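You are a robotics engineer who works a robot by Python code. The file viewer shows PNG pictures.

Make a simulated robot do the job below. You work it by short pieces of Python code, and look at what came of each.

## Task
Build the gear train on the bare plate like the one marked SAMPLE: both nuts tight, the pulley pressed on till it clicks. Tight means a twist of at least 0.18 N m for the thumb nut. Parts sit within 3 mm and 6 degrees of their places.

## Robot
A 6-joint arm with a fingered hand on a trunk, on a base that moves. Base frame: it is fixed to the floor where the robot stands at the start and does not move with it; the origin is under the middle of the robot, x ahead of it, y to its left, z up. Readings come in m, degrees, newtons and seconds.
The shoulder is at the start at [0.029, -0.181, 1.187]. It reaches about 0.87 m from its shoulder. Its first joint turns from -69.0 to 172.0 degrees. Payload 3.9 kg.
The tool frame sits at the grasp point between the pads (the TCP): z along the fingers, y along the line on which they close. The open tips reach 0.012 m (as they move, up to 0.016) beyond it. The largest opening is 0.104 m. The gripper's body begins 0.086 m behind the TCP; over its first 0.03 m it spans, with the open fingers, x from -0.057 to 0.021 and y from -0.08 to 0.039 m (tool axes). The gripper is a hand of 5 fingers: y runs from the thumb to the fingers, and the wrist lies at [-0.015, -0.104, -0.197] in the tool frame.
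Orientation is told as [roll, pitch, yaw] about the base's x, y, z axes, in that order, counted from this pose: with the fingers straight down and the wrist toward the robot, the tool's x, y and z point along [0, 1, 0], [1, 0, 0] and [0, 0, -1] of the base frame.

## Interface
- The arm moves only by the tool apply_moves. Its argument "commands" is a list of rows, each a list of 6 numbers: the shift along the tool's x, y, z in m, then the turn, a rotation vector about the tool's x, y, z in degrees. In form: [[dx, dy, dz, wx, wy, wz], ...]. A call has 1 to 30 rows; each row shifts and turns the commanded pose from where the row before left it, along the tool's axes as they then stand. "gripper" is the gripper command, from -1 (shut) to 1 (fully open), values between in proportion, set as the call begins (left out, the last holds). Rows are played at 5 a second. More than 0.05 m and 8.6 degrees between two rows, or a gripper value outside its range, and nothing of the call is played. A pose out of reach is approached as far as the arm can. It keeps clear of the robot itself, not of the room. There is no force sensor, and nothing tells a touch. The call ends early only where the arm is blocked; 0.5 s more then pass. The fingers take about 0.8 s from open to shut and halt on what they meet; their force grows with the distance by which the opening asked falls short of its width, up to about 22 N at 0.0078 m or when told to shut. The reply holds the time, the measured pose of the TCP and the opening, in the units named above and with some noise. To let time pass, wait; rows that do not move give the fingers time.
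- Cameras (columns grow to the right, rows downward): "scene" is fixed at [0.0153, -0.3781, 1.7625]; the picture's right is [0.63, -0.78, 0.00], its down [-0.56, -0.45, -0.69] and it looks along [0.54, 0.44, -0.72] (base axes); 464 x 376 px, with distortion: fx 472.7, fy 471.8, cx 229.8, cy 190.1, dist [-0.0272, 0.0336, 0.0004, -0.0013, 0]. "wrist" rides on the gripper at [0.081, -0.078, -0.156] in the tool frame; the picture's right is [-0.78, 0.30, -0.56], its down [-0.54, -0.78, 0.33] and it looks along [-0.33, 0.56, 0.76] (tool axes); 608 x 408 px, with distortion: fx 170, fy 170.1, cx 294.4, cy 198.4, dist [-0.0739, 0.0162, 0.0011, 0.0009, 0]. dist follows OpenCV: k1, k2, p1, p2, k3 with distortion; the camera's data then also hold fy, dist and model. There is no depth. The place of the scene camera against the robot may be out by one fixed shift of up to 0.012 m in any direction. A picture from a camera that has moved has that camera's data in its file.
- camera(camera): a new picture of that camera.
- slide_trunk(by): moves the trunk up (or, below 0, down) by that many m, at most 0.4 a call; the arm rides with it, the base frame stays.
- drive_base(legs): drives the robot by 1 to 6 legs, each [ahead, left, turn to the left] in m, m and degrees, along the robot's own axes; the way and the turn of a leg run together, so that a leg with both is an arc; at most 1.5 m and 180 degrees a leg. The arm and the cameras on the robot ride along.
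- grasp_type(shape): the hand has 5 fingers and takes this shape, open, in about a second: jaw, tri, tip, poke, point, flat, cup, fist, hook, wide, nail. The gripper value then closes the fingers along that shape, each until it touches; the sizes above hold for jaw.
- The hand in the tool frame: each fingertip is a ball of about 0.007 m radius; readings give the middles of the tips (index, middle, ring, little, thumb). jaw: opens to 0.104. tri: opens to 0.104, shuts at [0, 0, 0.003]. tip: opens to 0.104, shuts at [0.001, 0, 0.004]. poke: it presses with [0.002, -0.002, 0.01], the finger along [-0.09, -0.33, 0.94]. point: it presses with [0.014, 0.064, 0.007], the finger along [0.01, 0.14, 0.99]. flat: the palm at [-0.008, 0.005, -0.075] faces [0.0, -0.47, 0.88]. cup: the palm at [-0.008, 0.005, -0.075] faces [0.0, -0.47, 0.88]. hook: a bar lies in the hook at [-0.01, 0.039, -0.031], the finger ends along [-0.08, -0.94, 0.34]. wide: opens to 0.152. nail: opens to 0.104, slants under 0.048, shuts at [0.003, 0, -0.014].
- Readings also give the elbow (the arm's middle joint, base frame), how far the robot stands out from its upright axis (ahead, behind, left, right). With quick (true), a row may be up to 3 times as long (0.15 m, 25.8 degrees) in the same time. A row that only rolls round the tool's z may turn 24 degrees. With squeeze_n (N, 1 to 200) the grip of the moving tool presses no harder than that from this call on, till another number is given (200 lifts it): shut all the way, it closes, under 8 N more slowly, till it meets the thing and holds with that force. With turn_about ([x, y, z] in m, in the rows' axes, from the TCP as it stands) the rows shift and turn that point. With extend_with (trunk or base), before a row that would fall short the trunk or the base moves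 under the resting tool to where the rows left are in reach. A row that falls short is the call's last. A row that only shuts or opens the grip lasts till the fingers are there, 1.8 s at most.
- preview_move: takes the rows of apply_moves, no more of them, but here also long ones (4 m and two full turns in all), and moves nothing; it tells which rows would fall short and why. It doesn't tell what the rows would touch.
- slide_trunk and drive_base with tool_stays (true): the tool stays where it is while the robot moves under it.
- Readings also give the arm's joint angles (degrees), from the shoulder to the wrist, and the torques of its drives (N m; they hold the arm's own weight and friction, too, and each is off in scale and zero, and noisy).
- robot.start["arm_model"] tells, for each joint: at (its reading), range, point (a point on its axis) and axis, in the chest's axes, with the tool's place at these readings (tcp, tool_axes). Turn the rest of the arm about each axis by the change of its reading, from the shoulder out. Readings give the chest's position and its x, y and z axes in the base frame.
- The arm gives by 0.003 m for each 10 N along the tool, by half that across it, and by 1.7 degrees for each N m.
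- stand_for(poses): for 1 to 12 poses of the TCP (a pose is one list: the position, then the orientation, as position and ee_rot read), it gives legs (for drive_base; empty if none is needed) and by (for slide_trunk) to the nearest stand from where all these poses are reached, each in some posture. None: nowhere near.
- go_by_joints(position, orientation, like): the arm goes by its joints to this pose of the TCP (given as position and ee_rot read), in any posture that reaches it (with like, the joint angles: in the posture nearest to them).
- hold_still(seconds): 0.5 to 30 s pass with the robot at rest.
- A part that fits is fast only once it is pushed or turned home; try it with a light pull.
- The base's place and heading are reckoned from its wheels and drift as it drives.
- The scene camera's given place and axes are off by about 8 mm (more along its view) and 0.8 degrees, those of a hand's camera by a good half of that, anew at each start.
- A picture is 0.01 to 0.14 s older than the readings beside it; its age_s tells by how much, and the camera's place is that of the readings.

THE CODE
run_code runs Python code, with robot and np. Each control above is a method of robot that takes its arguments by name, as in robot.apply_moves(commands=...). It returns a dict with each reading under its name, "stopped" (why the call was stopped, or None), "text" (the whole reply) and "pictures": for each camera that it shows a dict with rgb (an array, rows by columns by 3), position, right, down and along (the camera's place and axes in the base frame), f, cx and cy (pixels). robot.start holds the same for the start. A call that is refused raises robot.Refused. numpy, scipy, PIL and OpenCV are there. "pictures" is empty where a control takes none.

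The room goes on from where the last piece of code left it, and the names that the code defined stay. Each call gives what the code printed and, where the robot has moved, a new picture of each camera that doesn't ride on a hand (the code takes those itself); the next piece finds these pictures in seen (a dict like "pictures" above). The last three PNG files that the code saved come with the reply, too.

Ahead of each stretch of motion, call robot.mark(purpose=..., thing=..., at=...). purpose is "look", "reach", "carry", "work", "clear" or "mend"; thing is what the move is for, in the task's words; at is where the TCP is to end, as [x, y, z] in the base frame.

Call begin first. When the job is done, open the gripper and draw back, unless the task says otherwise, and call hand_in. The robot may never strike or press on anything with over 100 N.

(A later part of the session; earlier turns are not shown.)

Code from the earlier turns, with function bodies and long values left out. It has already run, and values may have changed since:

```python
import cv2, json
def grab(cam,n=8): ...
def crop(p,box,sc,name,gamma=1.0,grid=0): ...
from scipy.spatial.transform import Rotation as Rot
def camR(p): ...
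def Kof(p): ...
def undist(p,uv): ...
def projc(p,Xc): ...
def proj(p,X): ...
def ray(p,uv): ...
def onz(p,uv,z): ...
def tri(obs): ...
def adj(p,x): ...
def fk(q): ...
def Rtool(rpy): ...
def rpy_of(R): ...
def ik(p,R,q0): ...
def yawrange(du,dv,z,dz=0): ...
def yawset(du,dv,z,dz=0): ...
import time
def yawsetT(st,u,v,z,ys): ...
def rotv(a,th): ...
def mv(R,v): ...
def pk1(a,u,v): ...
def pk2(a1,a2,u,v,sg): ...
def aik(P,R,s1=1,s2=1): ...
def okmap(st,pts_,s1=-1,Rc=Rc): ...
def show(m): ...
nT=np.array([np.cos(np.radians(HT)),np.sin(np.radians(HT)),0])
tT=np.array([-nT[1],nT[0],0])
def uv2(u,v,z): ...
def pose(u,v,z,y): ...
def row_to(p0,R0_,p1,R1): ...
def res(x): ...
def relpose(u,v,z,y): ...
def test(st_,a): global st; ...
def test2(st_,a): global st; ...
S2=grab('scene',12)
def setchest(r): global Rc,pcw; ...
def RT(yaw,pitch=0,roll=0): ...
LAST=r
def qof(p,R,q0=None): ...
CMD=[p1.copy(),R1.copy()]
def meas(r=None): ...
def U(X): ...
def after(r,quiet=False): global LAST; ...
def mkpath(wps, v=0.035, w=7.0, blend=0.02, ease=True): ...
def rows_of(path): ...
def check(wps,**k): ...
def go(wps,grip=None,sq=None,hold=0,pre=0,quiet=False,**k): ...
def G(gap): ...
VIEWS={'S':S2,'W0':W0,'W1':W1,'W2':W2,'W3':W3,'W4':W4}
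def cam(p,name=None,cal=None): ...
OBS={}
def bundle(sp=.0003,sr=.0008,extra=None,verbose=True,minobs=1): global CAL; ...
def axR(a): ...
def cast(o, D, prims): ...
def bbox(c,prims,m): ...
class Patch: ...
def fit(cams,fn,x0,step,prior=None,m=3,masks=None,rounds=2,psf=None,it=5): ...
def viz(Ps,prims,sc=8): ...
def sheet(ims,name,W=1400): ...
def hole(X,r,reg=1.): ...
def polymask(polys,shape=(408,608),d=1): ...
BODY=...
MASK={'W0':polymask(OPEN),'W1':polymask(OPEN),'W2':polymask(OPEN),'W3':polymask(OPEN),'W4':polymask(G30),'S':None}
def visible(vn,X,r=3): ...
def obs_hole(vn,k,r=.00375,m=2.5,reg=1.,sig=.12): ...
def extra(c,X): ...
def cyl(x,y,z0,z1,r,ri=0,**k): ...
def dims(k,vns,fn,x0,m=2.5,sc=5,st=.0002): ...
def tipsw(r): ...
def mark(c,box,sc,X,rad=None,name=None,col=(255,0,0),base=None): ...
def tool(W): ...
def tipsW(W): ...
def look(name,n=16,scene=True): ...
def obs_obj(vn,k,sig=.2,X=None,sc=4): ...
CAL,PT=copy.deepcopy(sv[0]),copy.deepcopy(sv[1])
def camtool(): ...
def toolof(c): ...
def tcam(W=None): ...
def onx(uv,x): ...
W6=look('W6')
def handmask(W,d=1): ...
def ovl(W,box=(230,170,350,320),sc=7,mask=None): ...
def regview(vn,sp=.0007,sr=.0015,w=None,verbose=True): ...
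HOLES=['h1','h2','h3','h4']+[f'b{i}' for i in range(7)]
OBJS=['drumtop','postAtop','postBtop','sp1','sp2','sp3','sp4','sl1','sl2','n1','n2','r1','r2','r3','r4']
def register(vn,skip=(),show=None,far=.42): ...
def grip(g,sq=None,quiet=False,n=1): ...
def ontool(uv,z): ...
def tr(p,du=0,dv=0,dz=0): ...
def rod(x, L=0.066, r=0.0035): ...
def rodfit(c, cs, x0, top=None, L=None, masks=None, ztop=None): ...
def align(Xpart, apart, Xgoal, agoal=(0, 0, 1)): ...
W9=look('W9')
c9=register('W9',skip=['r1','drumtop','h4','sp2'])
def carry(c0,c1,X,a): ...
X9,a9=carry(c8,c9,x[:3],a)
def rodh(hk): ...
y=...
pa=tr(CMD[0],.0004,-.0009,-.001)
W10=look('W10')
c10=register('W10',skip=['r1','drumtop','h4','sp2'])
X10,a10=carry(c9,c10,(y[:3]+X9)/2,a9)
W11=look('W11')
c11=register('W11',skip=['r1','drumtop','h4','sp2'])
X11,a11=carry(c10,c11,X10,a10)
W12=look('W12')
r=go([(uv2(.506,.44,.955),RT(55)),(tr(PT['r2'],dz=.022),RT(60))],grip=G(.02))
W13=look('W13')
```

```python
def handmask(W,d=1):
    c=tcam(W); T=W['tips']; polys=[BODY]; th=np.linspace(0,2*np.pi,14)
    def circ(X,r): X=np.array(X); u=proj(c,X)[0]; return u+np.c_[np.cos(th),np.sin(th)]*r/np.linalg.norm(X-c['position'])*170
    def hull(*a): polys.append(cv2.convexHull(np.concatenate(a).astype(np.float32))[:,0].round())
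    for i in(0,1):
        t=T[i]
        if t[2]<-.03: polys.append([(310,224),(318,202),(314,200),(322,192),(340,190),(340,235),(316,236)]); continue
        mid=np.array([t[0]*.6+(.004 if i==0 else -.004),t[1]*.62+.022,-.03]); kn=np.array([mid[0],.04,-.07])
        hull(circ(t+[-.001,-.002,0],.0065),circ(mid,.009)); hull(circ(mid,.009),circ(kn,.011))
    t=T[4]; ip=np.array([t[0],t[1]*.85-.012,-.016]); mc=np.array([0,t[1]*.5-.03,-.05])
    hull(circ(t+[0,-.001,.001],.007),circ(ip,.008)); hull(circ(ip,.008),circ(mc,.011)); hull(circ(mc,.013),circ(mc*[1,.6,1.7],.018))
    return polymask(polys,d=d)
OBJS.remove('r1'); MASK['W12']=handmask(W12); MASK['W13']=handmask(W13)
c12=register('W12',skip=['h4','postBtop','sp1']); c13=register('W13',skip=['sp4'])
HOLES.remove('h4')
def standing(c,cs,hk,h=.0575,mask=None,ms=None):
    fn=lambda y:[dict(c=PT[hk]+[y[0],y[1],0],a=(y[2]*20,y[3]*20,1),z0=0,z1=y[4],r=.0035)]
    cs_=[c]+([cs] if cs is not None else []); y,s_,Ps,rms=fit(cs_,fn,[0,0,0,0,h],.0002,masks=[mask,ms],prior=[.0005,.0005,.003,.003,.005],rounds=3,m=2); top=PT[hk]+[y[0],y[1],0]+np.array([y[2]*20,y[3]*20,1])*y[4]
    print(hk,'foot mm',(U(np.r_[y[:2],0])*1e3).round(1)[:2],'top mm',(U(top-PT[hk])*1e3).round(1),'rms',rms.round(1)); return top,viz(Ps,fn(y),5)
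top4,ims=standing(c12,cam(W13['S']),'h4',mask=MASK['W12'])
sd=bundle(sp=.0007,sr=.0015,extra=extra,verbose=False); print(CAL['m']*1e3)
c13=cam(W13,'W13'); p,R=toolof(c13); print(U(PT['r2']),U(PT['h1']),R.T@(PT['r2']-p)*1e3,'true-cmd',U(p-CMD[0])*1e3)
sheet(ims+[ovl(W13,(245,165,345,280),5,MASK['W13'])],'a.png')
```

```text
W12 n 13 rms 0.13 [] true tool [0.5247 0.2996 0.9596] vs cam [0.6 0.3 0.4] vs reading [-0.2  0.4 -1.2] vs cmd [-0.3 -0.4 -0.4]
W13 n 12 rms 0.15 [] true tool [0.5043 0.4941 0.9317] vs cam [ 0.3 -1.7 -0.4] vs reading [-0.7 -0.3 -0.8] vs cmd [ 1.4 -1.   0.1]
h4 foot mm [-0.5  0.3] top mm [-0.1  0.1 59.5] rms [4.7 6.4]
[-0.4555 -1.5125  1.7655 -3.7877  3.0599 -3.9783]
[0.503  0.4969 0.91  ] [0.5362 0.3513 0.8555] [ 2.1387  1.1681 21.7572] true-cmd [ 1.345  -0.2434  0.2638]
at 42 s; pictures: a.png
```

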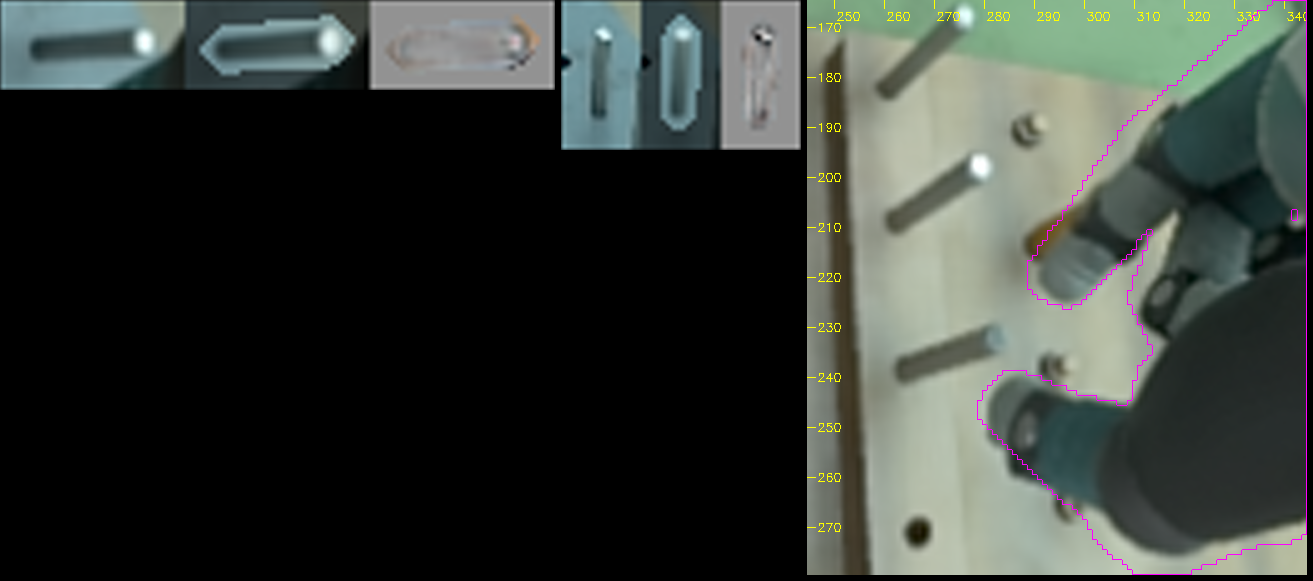

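```python
c6=cam(W6,'W6'); p6,R6=toolof(c6); t6=R6.T@(PT['r1']-p6); t7=ontool((299.6,228.3),t6[2]); t6b=ontool((298.4,225.8),t6[2]); ball=t7+(t6b-t7)*(.004-t6[2])/.066
print(t6*1e3,t6b*1e3,t7*1e3,ball*1e3)
def look(name,n=8,scene=True):
    W=grab('wrist',n); W['tips']=np.array(LAST['fingertips']); W['cmd']=(CMD[0].copy(),CMD[1].copy()); W['rd']=LAST['position']; W['tq']=LAST['joint torques']; VIEWS[name]=W
    if scene: W['S']=grab('scene',2)
    MASK[name]=handmask(W); print(name,'tips',(W['tips'][[0,1,4]]*1e3).round(1).tolist()); return W
for nm,uv,z in[('idx',(296,219.2),.003),('thumb',(286.5,246),.003)]: print(nm,ontool(uv,z)*1e3)
```

```text
[  0.8956   2.7394 -10.6141] [  1.8205   2.6905 -10.6141] [ -0.4998   0.9189 -10.6141] [  0.014    1.3112 -10.6141]
idx [ 0.0481 15.7907  3.    ]
thumb [  0.2994 -18.0442   3.    ]
at 42 s; pictures: none, as the robot has not moved
```

```python
def descend_to(vn,X,off,k=.6,v=.012,**kw):
    p,R=toolof(cam(VIEWS[vn],vn)); err=p-CMD[0]; pt=X-CMD[1]@np.array(off)-k*err
    mid=np.r_[pt[:2],pt[2]+.6*(CMD[0][2]-pt[2])]
    return go([(mid,CMD[1],v),(pt,CMD[1],v)],**kw)
r=descend_to('W13',PT['r2'],(.0004,-.001,-.008))
W14=look('W14'); c=register('W14',skip=['r2','sp4']); p,R=toolof(c)
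im,x=obs_obj('W14','r2',sc=6); X=np.r_[x[:2],PT['r2'][2]]; OBS.pop(('W14','r2')); print('map',R.T@(PT['r2']-p)*1e3,'seen',R.T@(X-p)*1e3)
sheet([im,ovl(W14,(260,195,325,260),9)],'a.png')
```

```text
t 43.8 uvz [0.5023 0.497  0.9012] rpy [0.0, -0.2, 37.9] err mm [-0.7 -0.7 -0.7] deg [ 0.17 -0.1   0.1 ] gap 0.0208 q [-0.2, 3.7, 0.0, 118.5, 33.6, -93.8, -45.9] 
W14 tips [[1.1, 17.1, 4.1], [-9.0, -4.5, -46.5], [-0.2, -17.9, 3.4]]
W14 n 9 rms 0.17 [] true tool [0.5022 0.4977 0.9016] vs cam [ 1.   1.2 -0.1] vs reading [-0.1  0.6  0.4] vs cmd [-0.8 -0.1 -0.2]
map [-1.0692 -0.2146 -8.3781] seen [-1.0251 -0.4488 -8.3792]
at 44 s; pictures: scene, a.png
```

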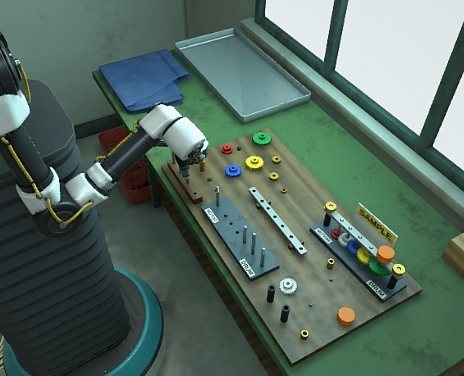

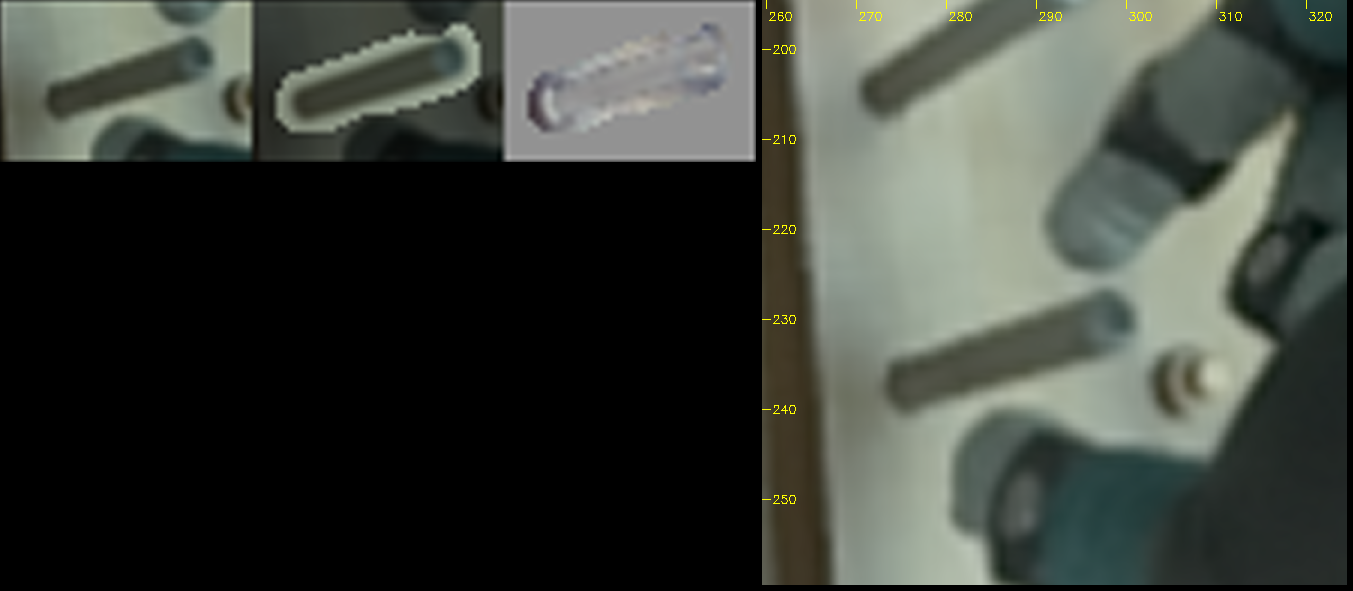

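```python
r=go([(CMD[0]+CMD[1]@np.array([-.0014,.0003,0]),CMD[1])])
W15=look('W15',scene=False); c=register('W15',skip=['r2','sp4']); p,R=toolof(c)
im,x=obs_obj('W15','r2',sc=6); X=np.r_[x[:2],PT['r2'][2]]; OBS.pop(('W15','r2')); s_=R.T@(X-p)*1e3; print('seen',s_)
if abs(s_[0]-.4)<.8:
    r=grip(-1,8); W16=look('W16'); sheet([ovl(W15,(260,195,325,260),9),ovl(W16,(260,195,325,260),9)],'a.png')
```

```text
t 44.4 uvz [0.5033 0.4986 0.9029] rpy [-0.1, -0.2, 37.9] err mm [-1.1  1.3  1. ] deg [ 0.12 -0.19  0.1 ] gap 0.0208 q [0.0, 3.5, 0.0, 118.3, 33.4, -93.8, -46.0] 
W15 tips [[1.1, 17.1, 4.1], [-9.0, -4.5, -46.5], [-0.2, -17.9, 3.4]]
W15 n 9 rms 0.18 [] true tool [0.5036 0.4984 0.9015] vs cam [-0.6 -0.3  0.8] vs reading [ 0.3 -0.3 -1.4] vs cmd [-0.9  1.1 -0.3]
seen [-0.2106 -1.6761 -8.4828]
t 45.5 uvz [0.5032 0.4986 0.9027] rpy [0.0, -0.2, 37.9] err mm [-1.2  1.3  0.8] deg [ 0.17 -0.1   0.1 ] gap 0.0043 q [0.0, 3.5, 0.0, 118.3, 33.5, -93.8, -46.1] 
W16 tips [[0.3, 8.9, 4.6], [-8.9, -4.1, -48.2], [-0.2, -7.8, 4.2]]
at 46 s; pictures: scene, a.png
```

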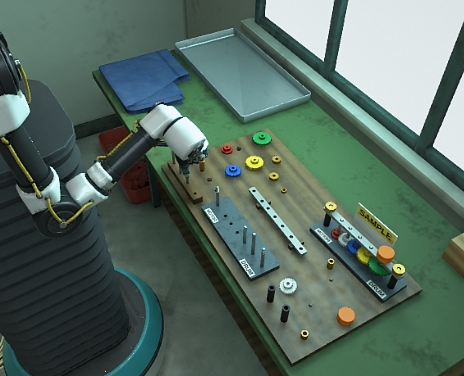

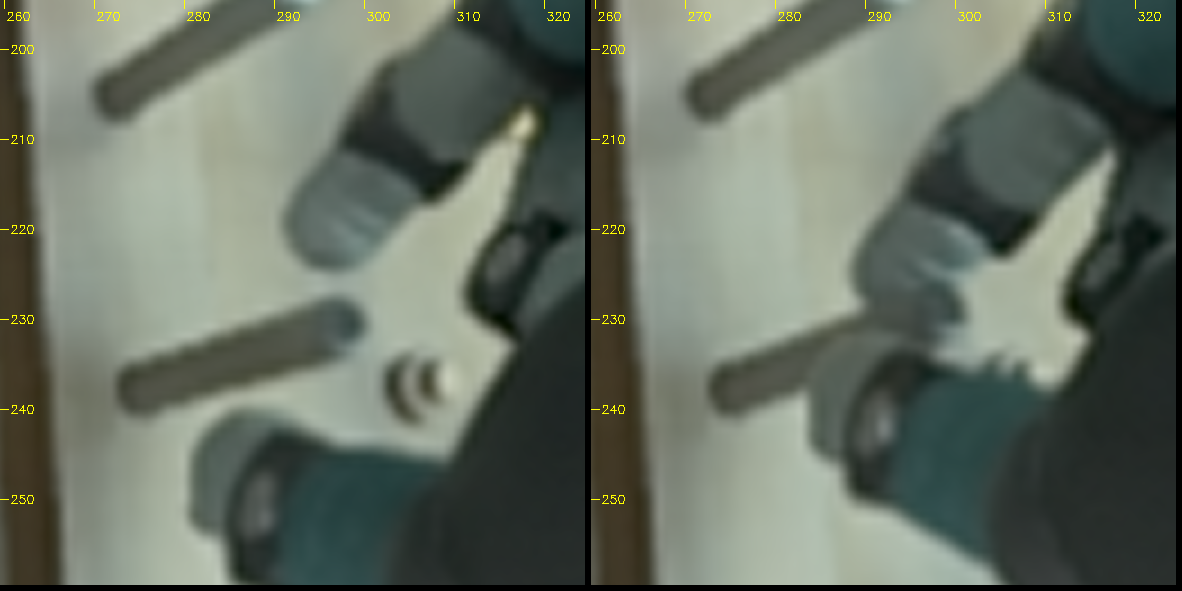

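```python
OBJS.remove('r2'); ZP=PT['h1'][2]
def carry_shaft(hk,shift=(0,0),zb=.062):
    Rg=CMD[1]; p0=CMD[0]+Rg@np.array([*shift,0]); H=PT[hk]; hv=H@tT
    robot.mark(purpose='carry',thing='shaft',at=tr(H,dz=zb-.012).tolist())
    wp=[(tr(p0,dz=.003),Rg,.005),(tr(p0,dz=.022),Rg,.012),(tr(p0,dz=.036),Rg,.02),(uv2(.505,.40,.943),RT(45)),(uv2(.522,hv+.02,.938),RT(30)),(tr(H,dz=zb+.007),RT(25),.02)]
    return go(wp)
r=carry_shaft('h3',(0,-.001)); W17=look('W17')
c17=register('W17',skip=['drumtop','h3','sp2'])
sheet([ovl(W17,(245,200,315,265),10,MASK['W17']),crop(W17['S'],(218,200,258,245),14,None,.7,10)],'a.png')
```

```text
t 48.2 uvz [0.5346 0.292  0.9231] rpy [0.4, -0.1, 2.9] err mm [-1.   1.3 -1.4] deg [0.4  0.08 0.1 ] gap 0.0015 q [-11.9, 48.5, 0.0, 115.0, 49.5, -58.0, -3.4] 
W17 tips [[1.1, 10.1, 4.9], [-8.8, -2.8, -55.0], [0.0, -9.5, 3.3]]
W17 n 14 rms 0.44 [('postBtop', [-1.6, -1.6])] true tool [0.5346 0.2922 0.9236] vs cam [ 0.5  0.7 -0.7] vs reading [0.  0.2 0.5] vs cmd [-0.9  1.5 -0.9]
at 48 s; pictures: scene, a.png
```

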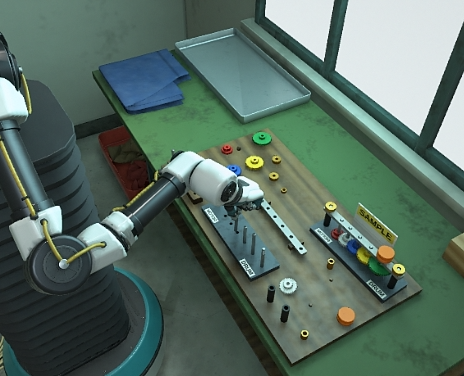

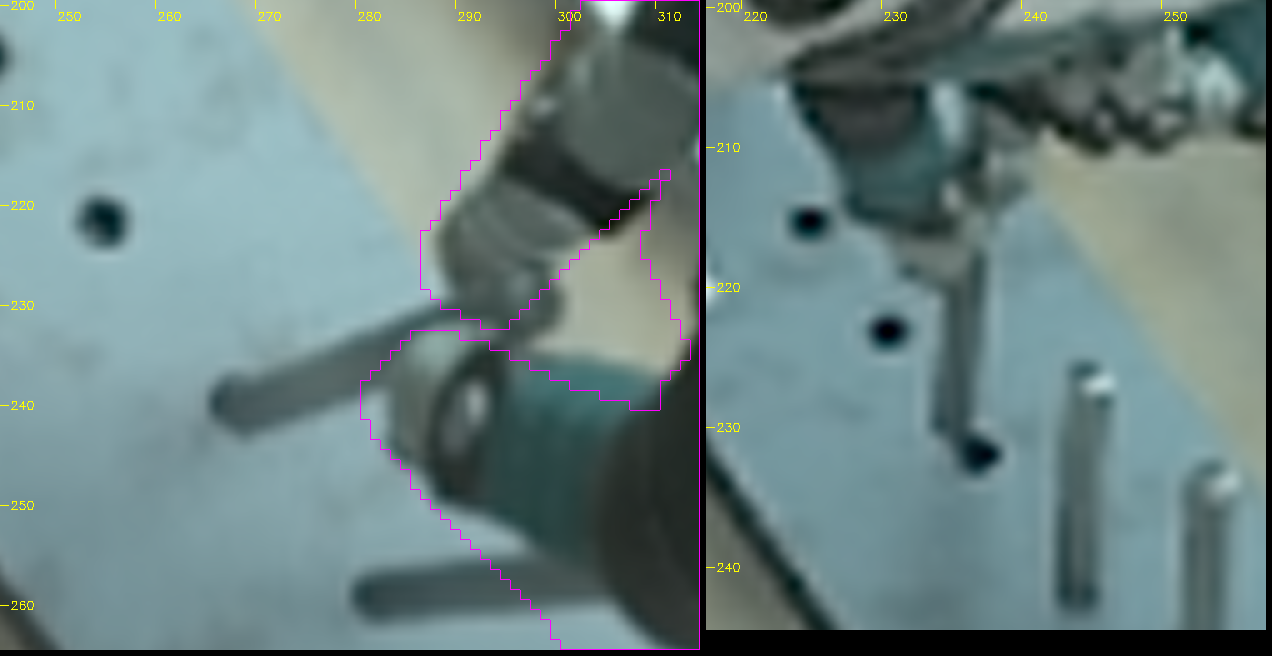

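```python
def shaftfit(vn,hk,X0=None,a0=(0,0,1),zb=.062,pz=.0012):
    W=VIEWS[vn]; c=cam(W,vn); cs=cam(W['S']); p,R=toolof(c)
    X0=p+R@np.array([0,0,zb]) if X0 is None else X0
    u=proj(cs,p+R@np.array([0,0,.018]))[0]; ms=np.zeros((376,464),bool); ms[:int(u[1])+2]=True
    fn=lambda y:rod(y,.07)+[dict(c=PT[k],z0=0,z1=0,r=.004,reg=3.,ctx=(k!=hk)) for k in('h1','h2','h3') if k in HOLES]
    # coarse search first
    Ps=[Patch(c,fn([*X0,0,0]),6,MASK[vn]),Patch(cs,fn([*X0,0,0]),4,ms)]; top=p+R@np.array([0,0,.004]); best=None
    for dx in np.arange(-.006,.0061,.002):
        for dy in np.arange(-.006,.0061,.002):
            X=X0+[dx,dy,0]; a=(top-X)/(top-X)[2]; y=[*X,a[0]/20,a[1]/20]; e=sum((P.model(fn(y))**2).mean() for P in Ps)
            if best is None or e<best[0]: best=(e,y)
    y,s_,Ps,rms=fit([c,cs],fn,best[1],.0002,masks=[MASK[vn],ms],prior=[.003,.003,pz,.002,.002],rounds=3); a=np.r_[y[3:]*20,1]; a/=np.linalg.norm(a)
    print('end vs hole mm',(U(y[:3]-PT[hk])*1e3).round(2),'axis',U(a),'sd',(s_*1e3).round(2),'rms',rms.round(1),'| tool end',(R.T@(y[:3]-p)*1e3).round(1),'at tips',(R.T@(y[:3]+a*.058-p)*1e3).round(1),'true-cmd',(U(p-CMD[0])*1e3).round(1))
    return y[:3],a,viz(Ps,fn(y),7)
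X,a,ims=shaftfit('W17','h3'); sheet(ims,'a.png')
```

```text
end vs hole mm [-5.02  0.9   7.88] axis [ 0.0502 -0.0001  0.9987] sd [0.2  0.18 0.38 0.25 0.25] rms [7.4 6. ] | tool end [ 0.8 -4.  60.2] at tips [-0.  -1.3  2.3] true-cmd [-0.9  1.5 -0.9]
at 48 s; pictures: a.png
```

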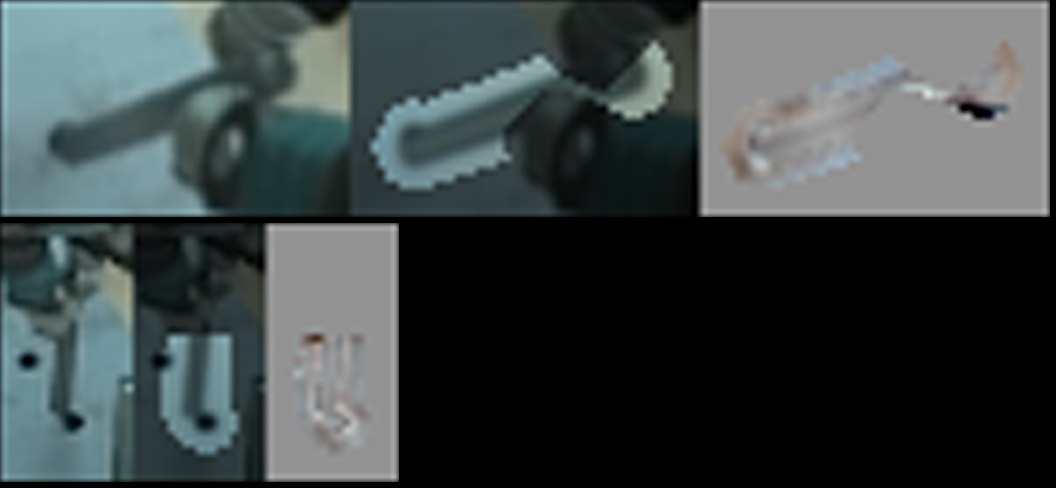

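```python
pn,Rn=align(X,a,tr(PT['h3'],dz=.003)); c0=cam(W17,'W17')
r=go([(pn,Rn,.004)],w=2); W18=look('W18'); MASK['W18'][218:245,290:315]=True; c=register('W18',skip=['drumtop','h3','sp2','postBtop'])
Xp,ap=carry(c0,c,X,a); print('pred',U(Xp-PT['h3'])*1e3,U(ap))
X2,a2,ims=shaftfit('W18','h3',Xp,pz=.0005); sheet(ims+[ovl(W18,(245,200,315,265),7)],'a.png')
```

```text
t 49.6 uvz [0.537  0.2905 0.9194] rpy [-1.3, -2.4, 2.9] err mm [-0.5  0.7 -0.4] deg [-0.15  0.15  0.07] gap 0.0023 q [-13.5, 47.8, 0.0, 114.9, 47.2, -54.3, -4.0] 
W18 tips [[1.1, 10.1, 4.9], [-8.8, -2.8, -55.0], [0.8, -9.3, 3.6]]
W18 n 12 rms 0.12 [] true tool [0.5368 0.291  0.9188] vs cam [-0.   0.9 -0.5] vs reading [-0.2  0.4 -0.6] vs cmd [-0.7  1.1 -0.9]
pred [ 0.1064 -0.9229  3.0415] [0.0018 0.009  1.    ]
end vs hole mm [-1.51 -0.83  3.27] axis [0.0311 0.0286 0.9991] sd [0.17 0.19 0.39 0.35 0.35] rms [5.3 5.7] | tool end [ 1.6 -5.4 59.9] at tips [ 1.  -0.7  2.1] true-cmd [-0.7  1.1 -0.9]
at 50 s; pictures: scene, a.png
```

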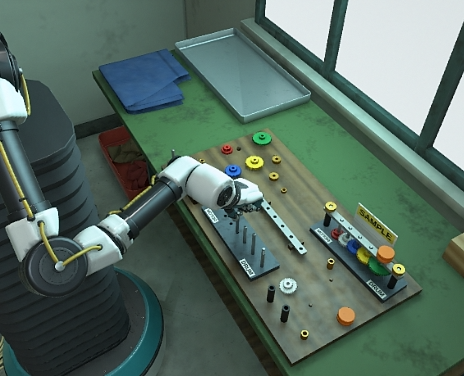

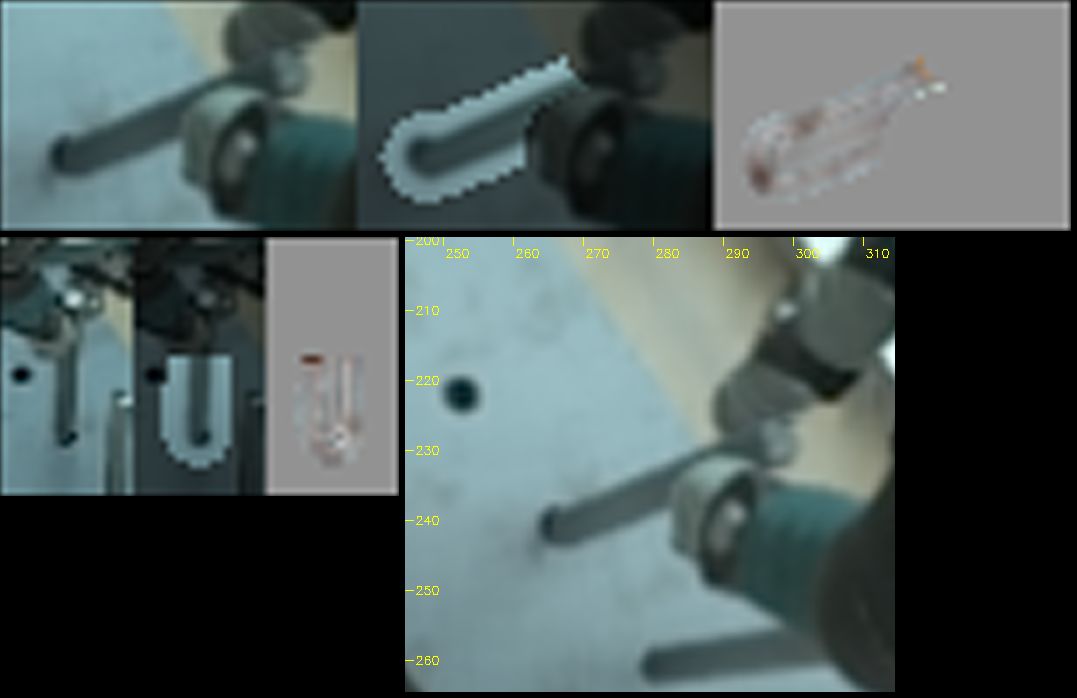

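```python
pn,Rn=align(X2,(a2+[0,0,1])/2,tr(PT['h3'],.0003,0,.0025)); c0=cam(W18,'W18')
r=go([(pn,Rn,.002),(tr(pn,dz=-.007),Rn,.003)],w=2); W19=look('W19'); c=register('W19',skip=['drumtop','h3','sp2','postBtop'])
Xp,ap=carry(c0,c,X2,a2); print('pred',U(Xp-PT['h3'])*1e3,U(ap))
o=ovl(W19,(250,205,315,260),11); mark(c,(250,205,315,260),11,[PT['h3'],Xp+ap*.07],.004,base=o)
sheet([o,crop(W19['S'],(218,200,258,245),14,None,.7,10)],'a.png')
```

```text
t 50.9 uvz [0.5381 0.2902 0.9118] rpy [-0.8, -4.0, 2.8] err mm [-0.2  0.4 -0.2] deg [ 0.16 -0.2  -0.  ] gap 0.0049 q [-14.2, 47.5, 0.0, 113.6, 48.2, -51.4, -5.4] 
W19 tips [[0.9, 9.1, 3.7], [-9.1, -1.9, -57.4], [0.8, -9.3, 3.6]]
W19 n 11 rms 0.11 [] true tool [0.538  0.2906 0.9113] vs cam [ 0.8  0.3 -0.1] vs reading [-0.1  0.4 -0.5] vs cmd [-0.4  0.8 -0.7]
pred [ 0.8677  0.0221 -4.2977] [0.0106 0.0084 0.9999]
at 51 s; pictures: scene, a.png
```

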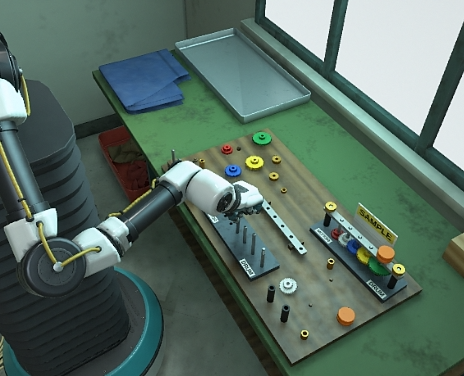

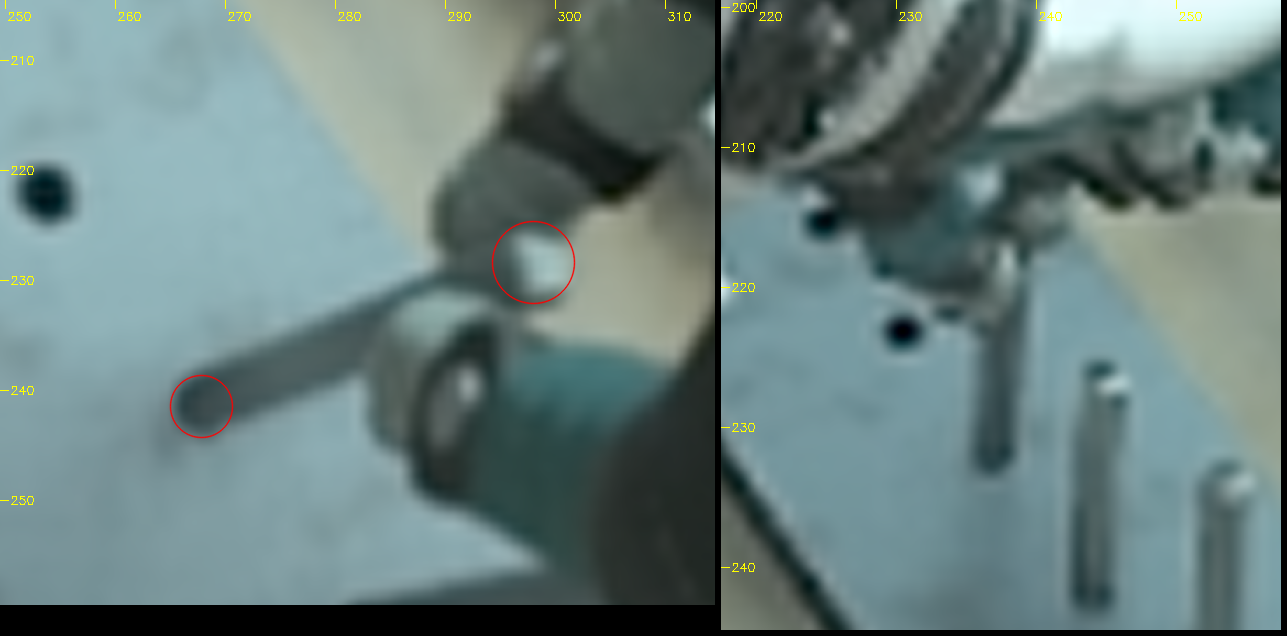

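```python
r=go([(tr(CMD[0],-.0009,-.0002,-.0088),CMD[1],.004)]); W20=look('W20',4)
robot.mark(purpose='clear',thing='second shaft',at=tr(CMD[0],dz=.04).tolist())
r=grip(G(.02),quiet=True)
robot.mark(purpose='reach',thing='third shaft',at=tr(PT['r3'],dz=-.008).tolist())
r=go([(tr(CMD[0],dz=.03),CMD[1],.015),(uv2(.522,.33,.948),RT(32)),(uv2(.505,.45,.945),RT(52)),(tr(PT['r3'],dz=.018),RT(60),.025)])
HOLES.remove('h3'); W21=look('W21'); c=register('W21',skip=['sp4']); p,R=toolof(c); print(R.T@(PT['r3']-p)*1e3)
top3,ims=standing(cam(W21['S']),None,'h3'); top4,im2=standing(cam(W21['S']),None,'h4')
sheet([ovl(W20,(250,205,315,260),8),ovl(W21,(245,165,345,280),5)]+ims+im2,'a.png')
```

```text
t 52.1 uvz [0.5378 0.2891 0.9041] rpy [-0.8, -4.0, 2.8] err mm [ 0.3 -0.5  0.9] deg [ 0.16 -0.2  -0.  ] gap 0.0043 q [-13.8, 46.1, 0.0, 112.5, 48.0, -51.4, -6.8] 
W20 tips [[1.5, 8.5, 4.9], [-9.0, -2.2, -59.2], [0.8, -9.3, 3.6]]
Traceback (most recent call last):
  File "code58", line 6, in <module>
    r=go([(tr(CMD[0],dz=.03),CMD[1],.015),(uv2(.522,.33,.948),RT(32)),(uv2(.505,.45,.945),RT(52)),(tr(PT['r3'],dz=.018),RT(60),.025)])
  File "code26", line 31, in go
    if 'would fall short' in t: raise Exception(t)
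                                ^^^^^^^^^^^^^^^^^^
Exception: would fall short: row 11, 12 (row 11: the arm would meet the robot's body; short by 0.018 m and 2.0 degrees; another posture of the arm reaches the last pose; with extend_with the robot looks for a place from which the rows are in reach)
fingertips at the last pose, as now bent (base frame): [[0.684, 0.321, 0.923], [0.672, 0.302, 0.975], [0.68, 0.286, 0.983], [0.686, 0.277, 0.989], [0.656, 0.299, 0.924]]
at 53 s; pictures: scene
```

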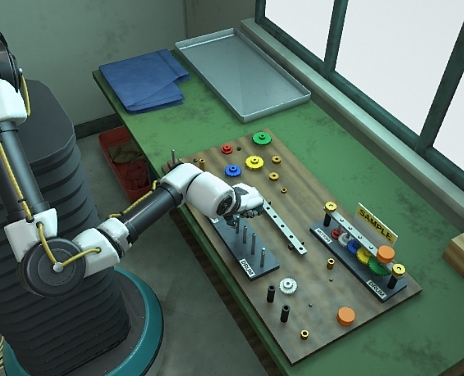

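```python
def prev(wps):
    rows=[];p,R=CMD
    for p2,R2 in wps: rows.append(row_to(p,R,p2,R2)); p,R=p2,R2
    t=robot.preview_move(commands=rows)['text'].split('\n')[0]; return 'ok' if 'would fall' not in t else t[18:110]
for k in('r3','r4'):
    for y in(60,70,80,90,100,110):
        print(k,y,qof(tr(PT[k],dz=.018),RT(y),[0,10,0,120,40,-90,-40]),prev([(uv2(.52,.4,.945),RT(min(y,70))),(tr(PT[k],dz=.018),RT(y)),(tr(PT[k],dz=-.008),RT(y))]))
```

```text
r3 60 (array([   3.,   -8.,    0.,  120.,   23., -101.,  -49.]), 14.0, 0.0) row 2, 3 (row 2: the arm would meet the robot's body; short by 0.023 m and 0.0 degrees; anot
r3 70 (array([   5.,   -5.,    0.,  118.,   30., -105.,  -54.]), 10.0, 0.0) row 2, 3 (row 2: the arm would meet the robot's body; short by 0.006 m and 0.0 degrees; anot
r3 80 (array([   8.,   -3.,    0.,  115.,   35., -109.,  -60.]), 6.0, 0.0) ok
r3 90 (array([  11.,   -3.,    0.,  112.,   38., -114.,  -67.]), 1.0, 0.0001) ok
r3 100 (array([  14.,   -3.,    0.,  108.,   40., -115.,  -75.]), 0.0, 0.0267) row 2 (row 2: joint 5 at its end (1 is at the shoulder); short by 0.024 m and 5.0 degrees; a
r3 110 (array([  17.,   -3.,    0.,  104.,   41., -115.,  -82.]), 0.0, 0.0617) row 2, 3 (row 2: joint 5 at its end (1 is at the shoulder); short by 0.046 m and 13.0 degree
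r4 60 (array([   4.,  -19.,    0.,  117.,   12., -100.,  -54.]), 4.0, 0.0001) row 2, 3 (row 2: the arm would meet the robot's body; short by 0.064 m and 0.0 degrees; anot
r4 70 (array([   6.,  -16.,    0.,  115.,   18., -105.,  -59.]), 7.0, 0.0001) row 2, 3 (row 2: the arm would meet the robot's body; short by 0.048 m and 0.0 degrees; anot
r4 80 (array([   9.,  -14.,    0.,  112.,   23., -110.,  -65.]), 5.0, 0.0001) row 2, 3 (row 2: the arm would meet the robot's body; short by 0.022 m and 1.0 degrees; anot
r4 90 (array([  12.,  -13.,    0.,  109.,   27., -115.,  -71.]), 0.0, 0.0) row 2, 3 (row 2: the arm would meet the robot's body; short by 0.017 m and 2.0 degrees; anot
r4 100 (array([  15.,  -12.,    0.,  106.,   29., -115.,  -78.]), 0.0, 0.0281) row 2, 3 (row 2: joint 5 at its end (1 is at the shoulder); short by 0.045 m and 7.0 degrees
r4 110 (array([  18.,  -12.,    0.,  102.,   30., -115.,  -85.]), 0.0, 0.0598) row 2, 3 (row 2: joint 5 at its end (1 is at the shoulder); short by 0.07 m and 15.0 degrees
at 53 s; pictures: scene
```

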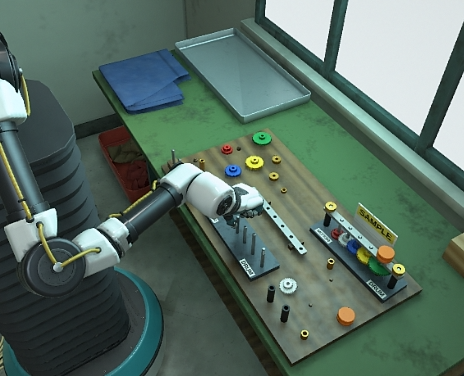

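```python
def relp(p,R,db):
    # pose as it would look if the base had moved by (du,dv,dyaw)
    b=np.array([*LAST['robot x, y, heading'][:2],0]); Rz=Rot.from_euler('z',-db[2],degrees=True).as_matrix()
    return b+Rz@(np.array(p)-b-db[0]*nT-db[1]*tT),Rz@R
def reach_str(X,dzs,db=(0,0,0),ys=range(-75,91,15),roll=0):
    s=''
    for y in ys:
        R=RT(y)@Rot.from_euler('y',roll,degrees=True).as_matrix(); ps=[relp(tr(X,dz=d),R,db) for d in dzs]
        ok=all(qof(*x,[10,25,0,100,40,-70,-20])[2]<.001 for x in ps)
        if ok: ok=prev([(uv2(.56,.33,.93),RT(30))]+ps)=='ok'
        s+=('O' if y==0 else '#') if ok else ('|' if y==0 else '.')
    return s
KS={'r4':(.018,-.008),'sp4':(.03,-.005),'red':(.04,-.005),'blue':(.04,-.005),'green':(.04,-.005),'n1':(.04,0),'sp2':(.05,0),'sp3':(.04,0),'sl2':(.04,0),'pul':(.04,0),'postAtop':(.02,-.01),'postBtop':(.02,-.01)}
t=time.time()
for db in[(0,0,0),(0,.07,0),(0,0,15)]:
    print(db,'  '.join(k+' '+reach_str(PT[k],d,db) for k,d in KS.items()))
print(time.time()-t)
for roll in(-25,-15,15,25): print(roll,reach_str(PT['r4'],KS['r4'],roll=roll),RT(60)@Rot.from_euler('y',roll,degrees=True).apply([0,0,1])@tT)
```

```text
(0, 0, 0) r4 .....|......  sp4 .....|..####  red .....|..####  blue .....|######  green ...##O##....  n1 ..###O###...  sp2 #####O#.....  sp3 #####O......  sl2 ###..|###...  pul .###.|......  postAtop .....O######  postBtop #####O######
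(0, 0.07, 0) r4 .....|....##  sp4 .....|.#####  red .....|######  blue ..###O######  green ..###O##....  n1 ..###O##....  sp2 ####.|......  sp3 .....|......  sl2 ####.O#.....  pul .....|......  postAtop #####O######  postBtop #####|#####.
(0, 0, 15) r4 .....|...###  sp4 .....|.#####  red ....#O######  blue #####O######  green .####O####..  n1 #####O####..  sp2 .....|......  sp3 #####O#.....  sl2 .....|......  pul #....|......  postAtop #####O.....#  postBtop .....|......
78.94847464561462
-25 .....|...... -0.2113091308703497
-15 .....|...... -0.12940952255126037
15 .....|...##. 0.12940952255126037
25 .....|...#.. 0.2113091308703497
at 53 s; pictures: scene
```

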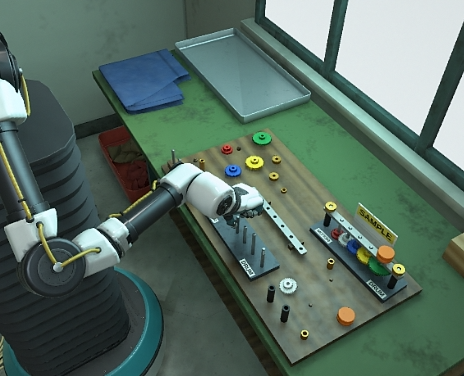

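```python
def RTl(y,roll): return RT(y)@Rot.from_euler('y',roll,degrees=True).as_matrix()
for k,ro in[('r3',0),('r3',4),('r4',8),('r4',11)]: print(k,ro,reach_str(PT[k],(.028,-.008),ys=range(60,91,5),roll=ro))
r=go([(tr(CMD[0],dz=.03),CMD[1],.015),(uv2(.522,.33,.948),RT(35)),(uv2(.505,.45,.942),RT(65)),(tr(PT['r3'],dz=.018),RT(80),.025)])
HOLES.remove('h3'); W21=look('W21'); c=register('W21',skip=['sp4']); p,R=toolof(c); print(R.T@(PT['r3']-p)*1e3)
top3,ims=standing(cam(W21['S']),None,'h3'); top4,im2=standing(cam(W21['S']),None,'h4')
sheet([ovl(W20,(250,205,315,260),8),ovl(W21,(245,165,345,280),5)]+ims+im2,'a.png')
```

```text
r3 0 ....##.
r3 4 ..####.
r4 8 .......
r4 11 .......
t 56.8 uvz [0.504  0.5418 0.9277] rpy [0.0, -0.2, 57.7] err mm [0.4 0.7 0.1] deg [ 0.2  -0.03 -0.1 ] gap 0.0205 q [8.0, -4.0, 0.0, 115.3, 34.0, -109.5, -60.4] 
W21 tips [[0.0, 17.1, 4.3], [-8.1, -3.8, -48.3], [-0.1, -18.3, 2.4]]
W21 n 5 rms 0.14 [] true tool [0.5031 0.5414 0.927 ] vs cam [-0.3 -0.7 -0.4] vs reading [-0.9 -0.4 -0.7] vs cmd [-0.5  0.4 -0.6]
[-0.4941 -0.3286 17.403 ]
h3 foot mm [-0.5 -0.3] top mm [-0.5 -0.6 60.1] rms [5.7]
h4 foot mm [-0.5 -0.2] top mm [-0.1  0.3 58.9] rms [6.1]
at 57 s; pictures: scene, a.png
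```

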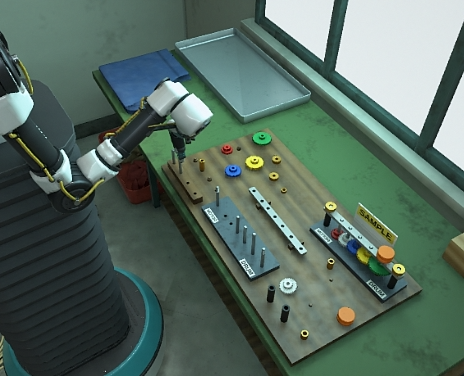

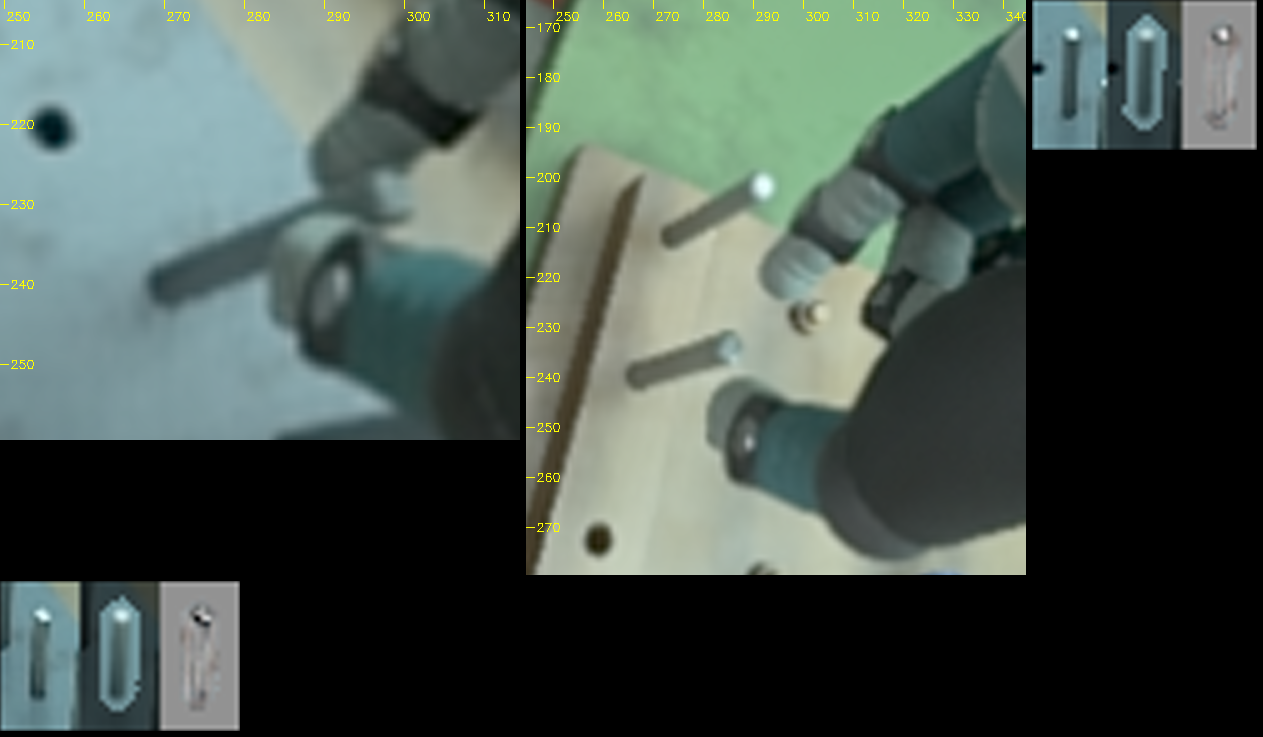

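```python
def seen_obj(vn,k,skip=()):
    c=register(vn,skip=[k,*skip]); p,R=toolof(c); im,x=obs_obj(vn,k,sc=6); X=np.r_[x[:2],PT[k][2]]; OBS.pop((vn,k)); s_=R.T@(X-p); print(k,'seen',(s_*1e3).round(1),'map',(R.T@(PT[k]-p)*1e3).round(1)); return s_,im
r=descend_to('W21',PT['r3'],(.0002,-.0003,-.008),k=.4)
W22=look('W22',scene=False); s_,im=seen_obj('W22','r3',['sp4'])
ims=[im,ovl(W22,(260,195,325,260),8)]
if abs(s_[0]-.0002)<.0008:
    r=grip(-1,5); W23=look('W23',4,False); ims.append(ovl(W23,(260,195,325,260),8))
sheet(ims,'a.png')
```

```text
t 58.3 uvz [0.5026 0.5417 0.902 ] rpy [0.0, -0.1, 57.7] err mm [-1.4  0.6  0.2] deg [ 0.1  -0.02 -0.1 ] gap 0.0205 q [6.7, -3.9, 0.0, 111.8, 33.3, -105.5, -63.1] 
W22 tips [[0.0, 17.1, 4.3], [-8.1, -3.8, -48.3], [-0.1, -18.3, 2.4]]
W22 n 4 rms 0.16 [] true tool [0.5048 0.542  0.9011] vs cam [1.2 0.6 0.1] vs reading [ 2.2  0.2 -0.9] vs cmd [ 0.8  0.8 -0.7]
r3 seen [ 0.1 -1.4 -8.4] map [ 1.1 -1.1 -8.4]
t 59.9 uvz [0.5027 0.5415 0.902 ] rpy [0.0, -0.1, 57.7] err mm [-1.3  0.3  0.2] deg [ 0.1  -0.02 -0.1 ] gap 0.0041 q [6.7, -3.8, 0.0, 111.8, 33.3, -105.5, -63.1] 
W23 tips [[1.3, 6.7, 4.3], [-8.3, -2.6, -53.1], [0.0, -11.2, 3.3]]
at 60 s; pictures: scene, a.png
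```

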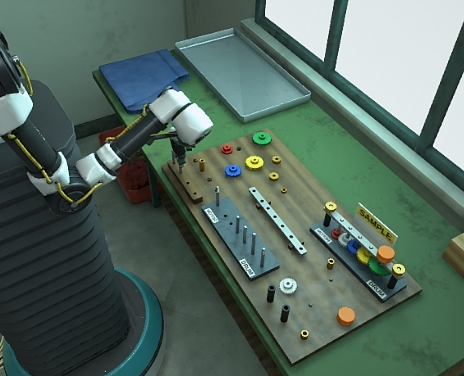

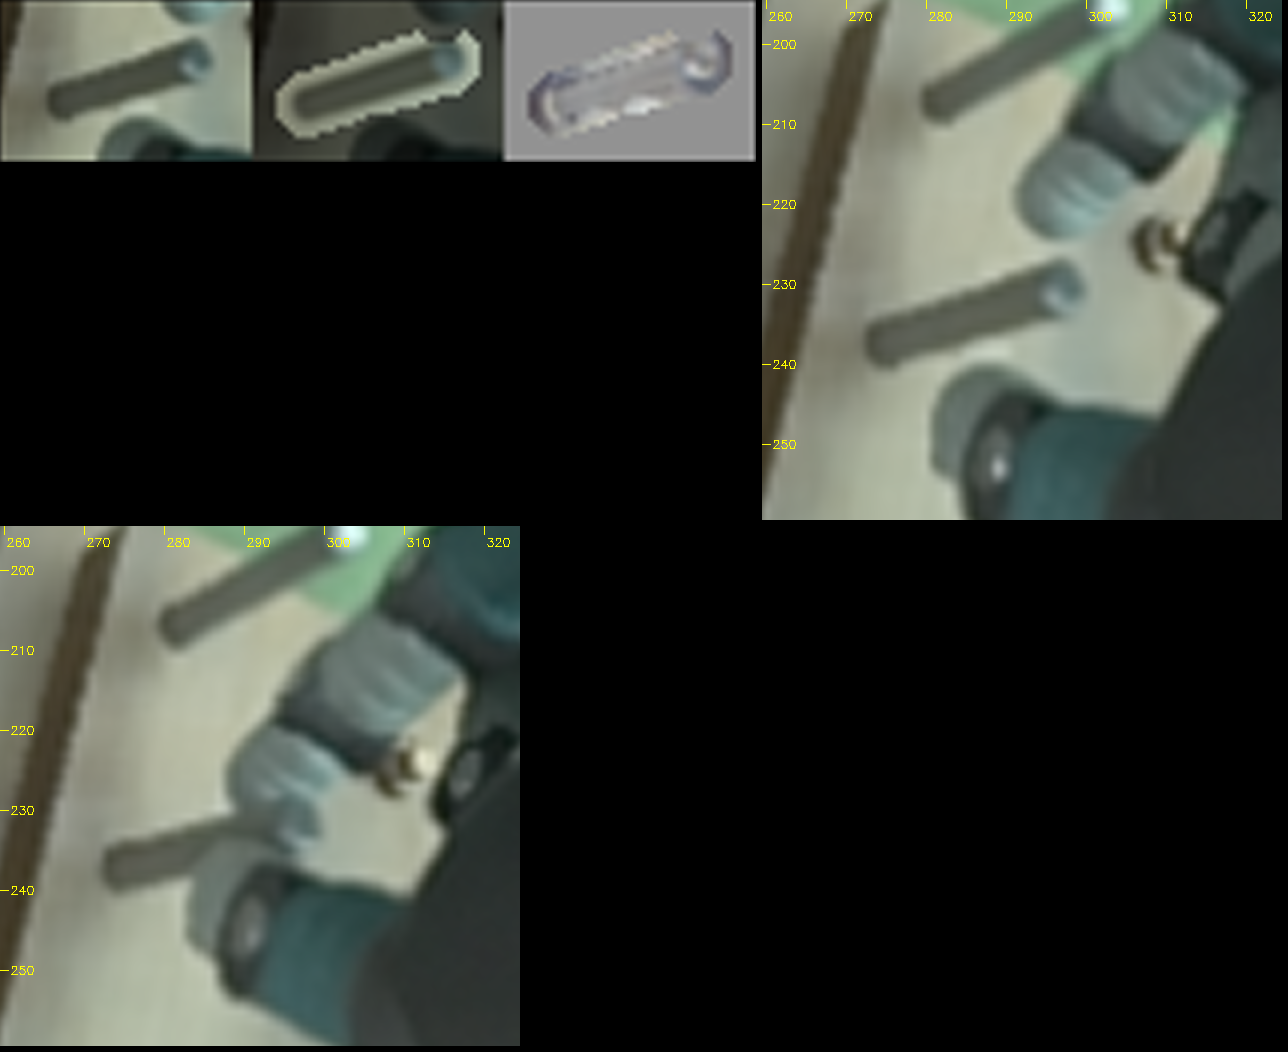

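```python
OBJS.remove('r3')
def carry_shaft(hk,shift=(0,0),zb=.061,roll=0,ylift=75):
    Rg=CMD[1]; p0=CMD[0]+Rg@np.array([*shift,0]); H=PT[hk]; hv=H@tT; Rp=RTl(25,roll)
    robot.mark(purpose='carry',thing='shaft',at=tr(H,dz=zb-.012).tolist())
    wp=[(tr(p0,dz=.003),Rg,.005),(tr(p0,dz=.027),Rg,.012),(uv2(.505,.46,.94),RTl(ylift-15,roll)),(uv2(.506,.39,.942),RTl(42,roll)),(uv2(.52,hv+.005,.937),RTl(29,roll)),(tr(H,dz=zb+.005),Rp,.02)]
    return go(wp)
r=carry_shaft('h2',(0,.0005)); W24=look('W24'); MASK['W24'][218:245,290:315]=True
c=register('W24',skip=['drumtop','h2','sp2','postBtop']); X,a,ims=shaftfit('W24','h2',zb=.0605); sheet(ims+[ovl(W24,(245,200,315,265),7)],'a.png')
```

```text
t 63.0 uvz [0.5355 0.322  0.9217] rpy [0.3, 0.1, 2.9] err mm [-0.3 -0.5  0.2] deg [0.23 0.22 0.1 ] gap 0.0047 q [-9.2, 40.1, 0.0, 117.0, 43.2, -64.7, -4.3] 
W24 tips [[1.3, 6.7, 4.3], [-8.0, -1.7, -57.2], [0.0, -11.2, 3.3]]
W24 n 10 rms 0.1 [] true tool [0.5353 0.322  0.9214] vs cam [ 0.9 -0.9 -0.3] vs reading [-0.2 -0.  -0.3] vs cmd [-0.6 -0.5 -0.1]
end vs hole mm [-3.65 -0.19  6.37] axis [-0.0072 -0.0165  0.9998] sd [0.14 0.14 0.46 0.23 0.24] rms [3.5 4.1] | tool end [ 1.5 -2.6 59.5] at tips [ 0.9 -3.4  1.6] true-cmd [-0.6 -0.5 -0.1]
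at 63 s; pictures: scene, a.png
```

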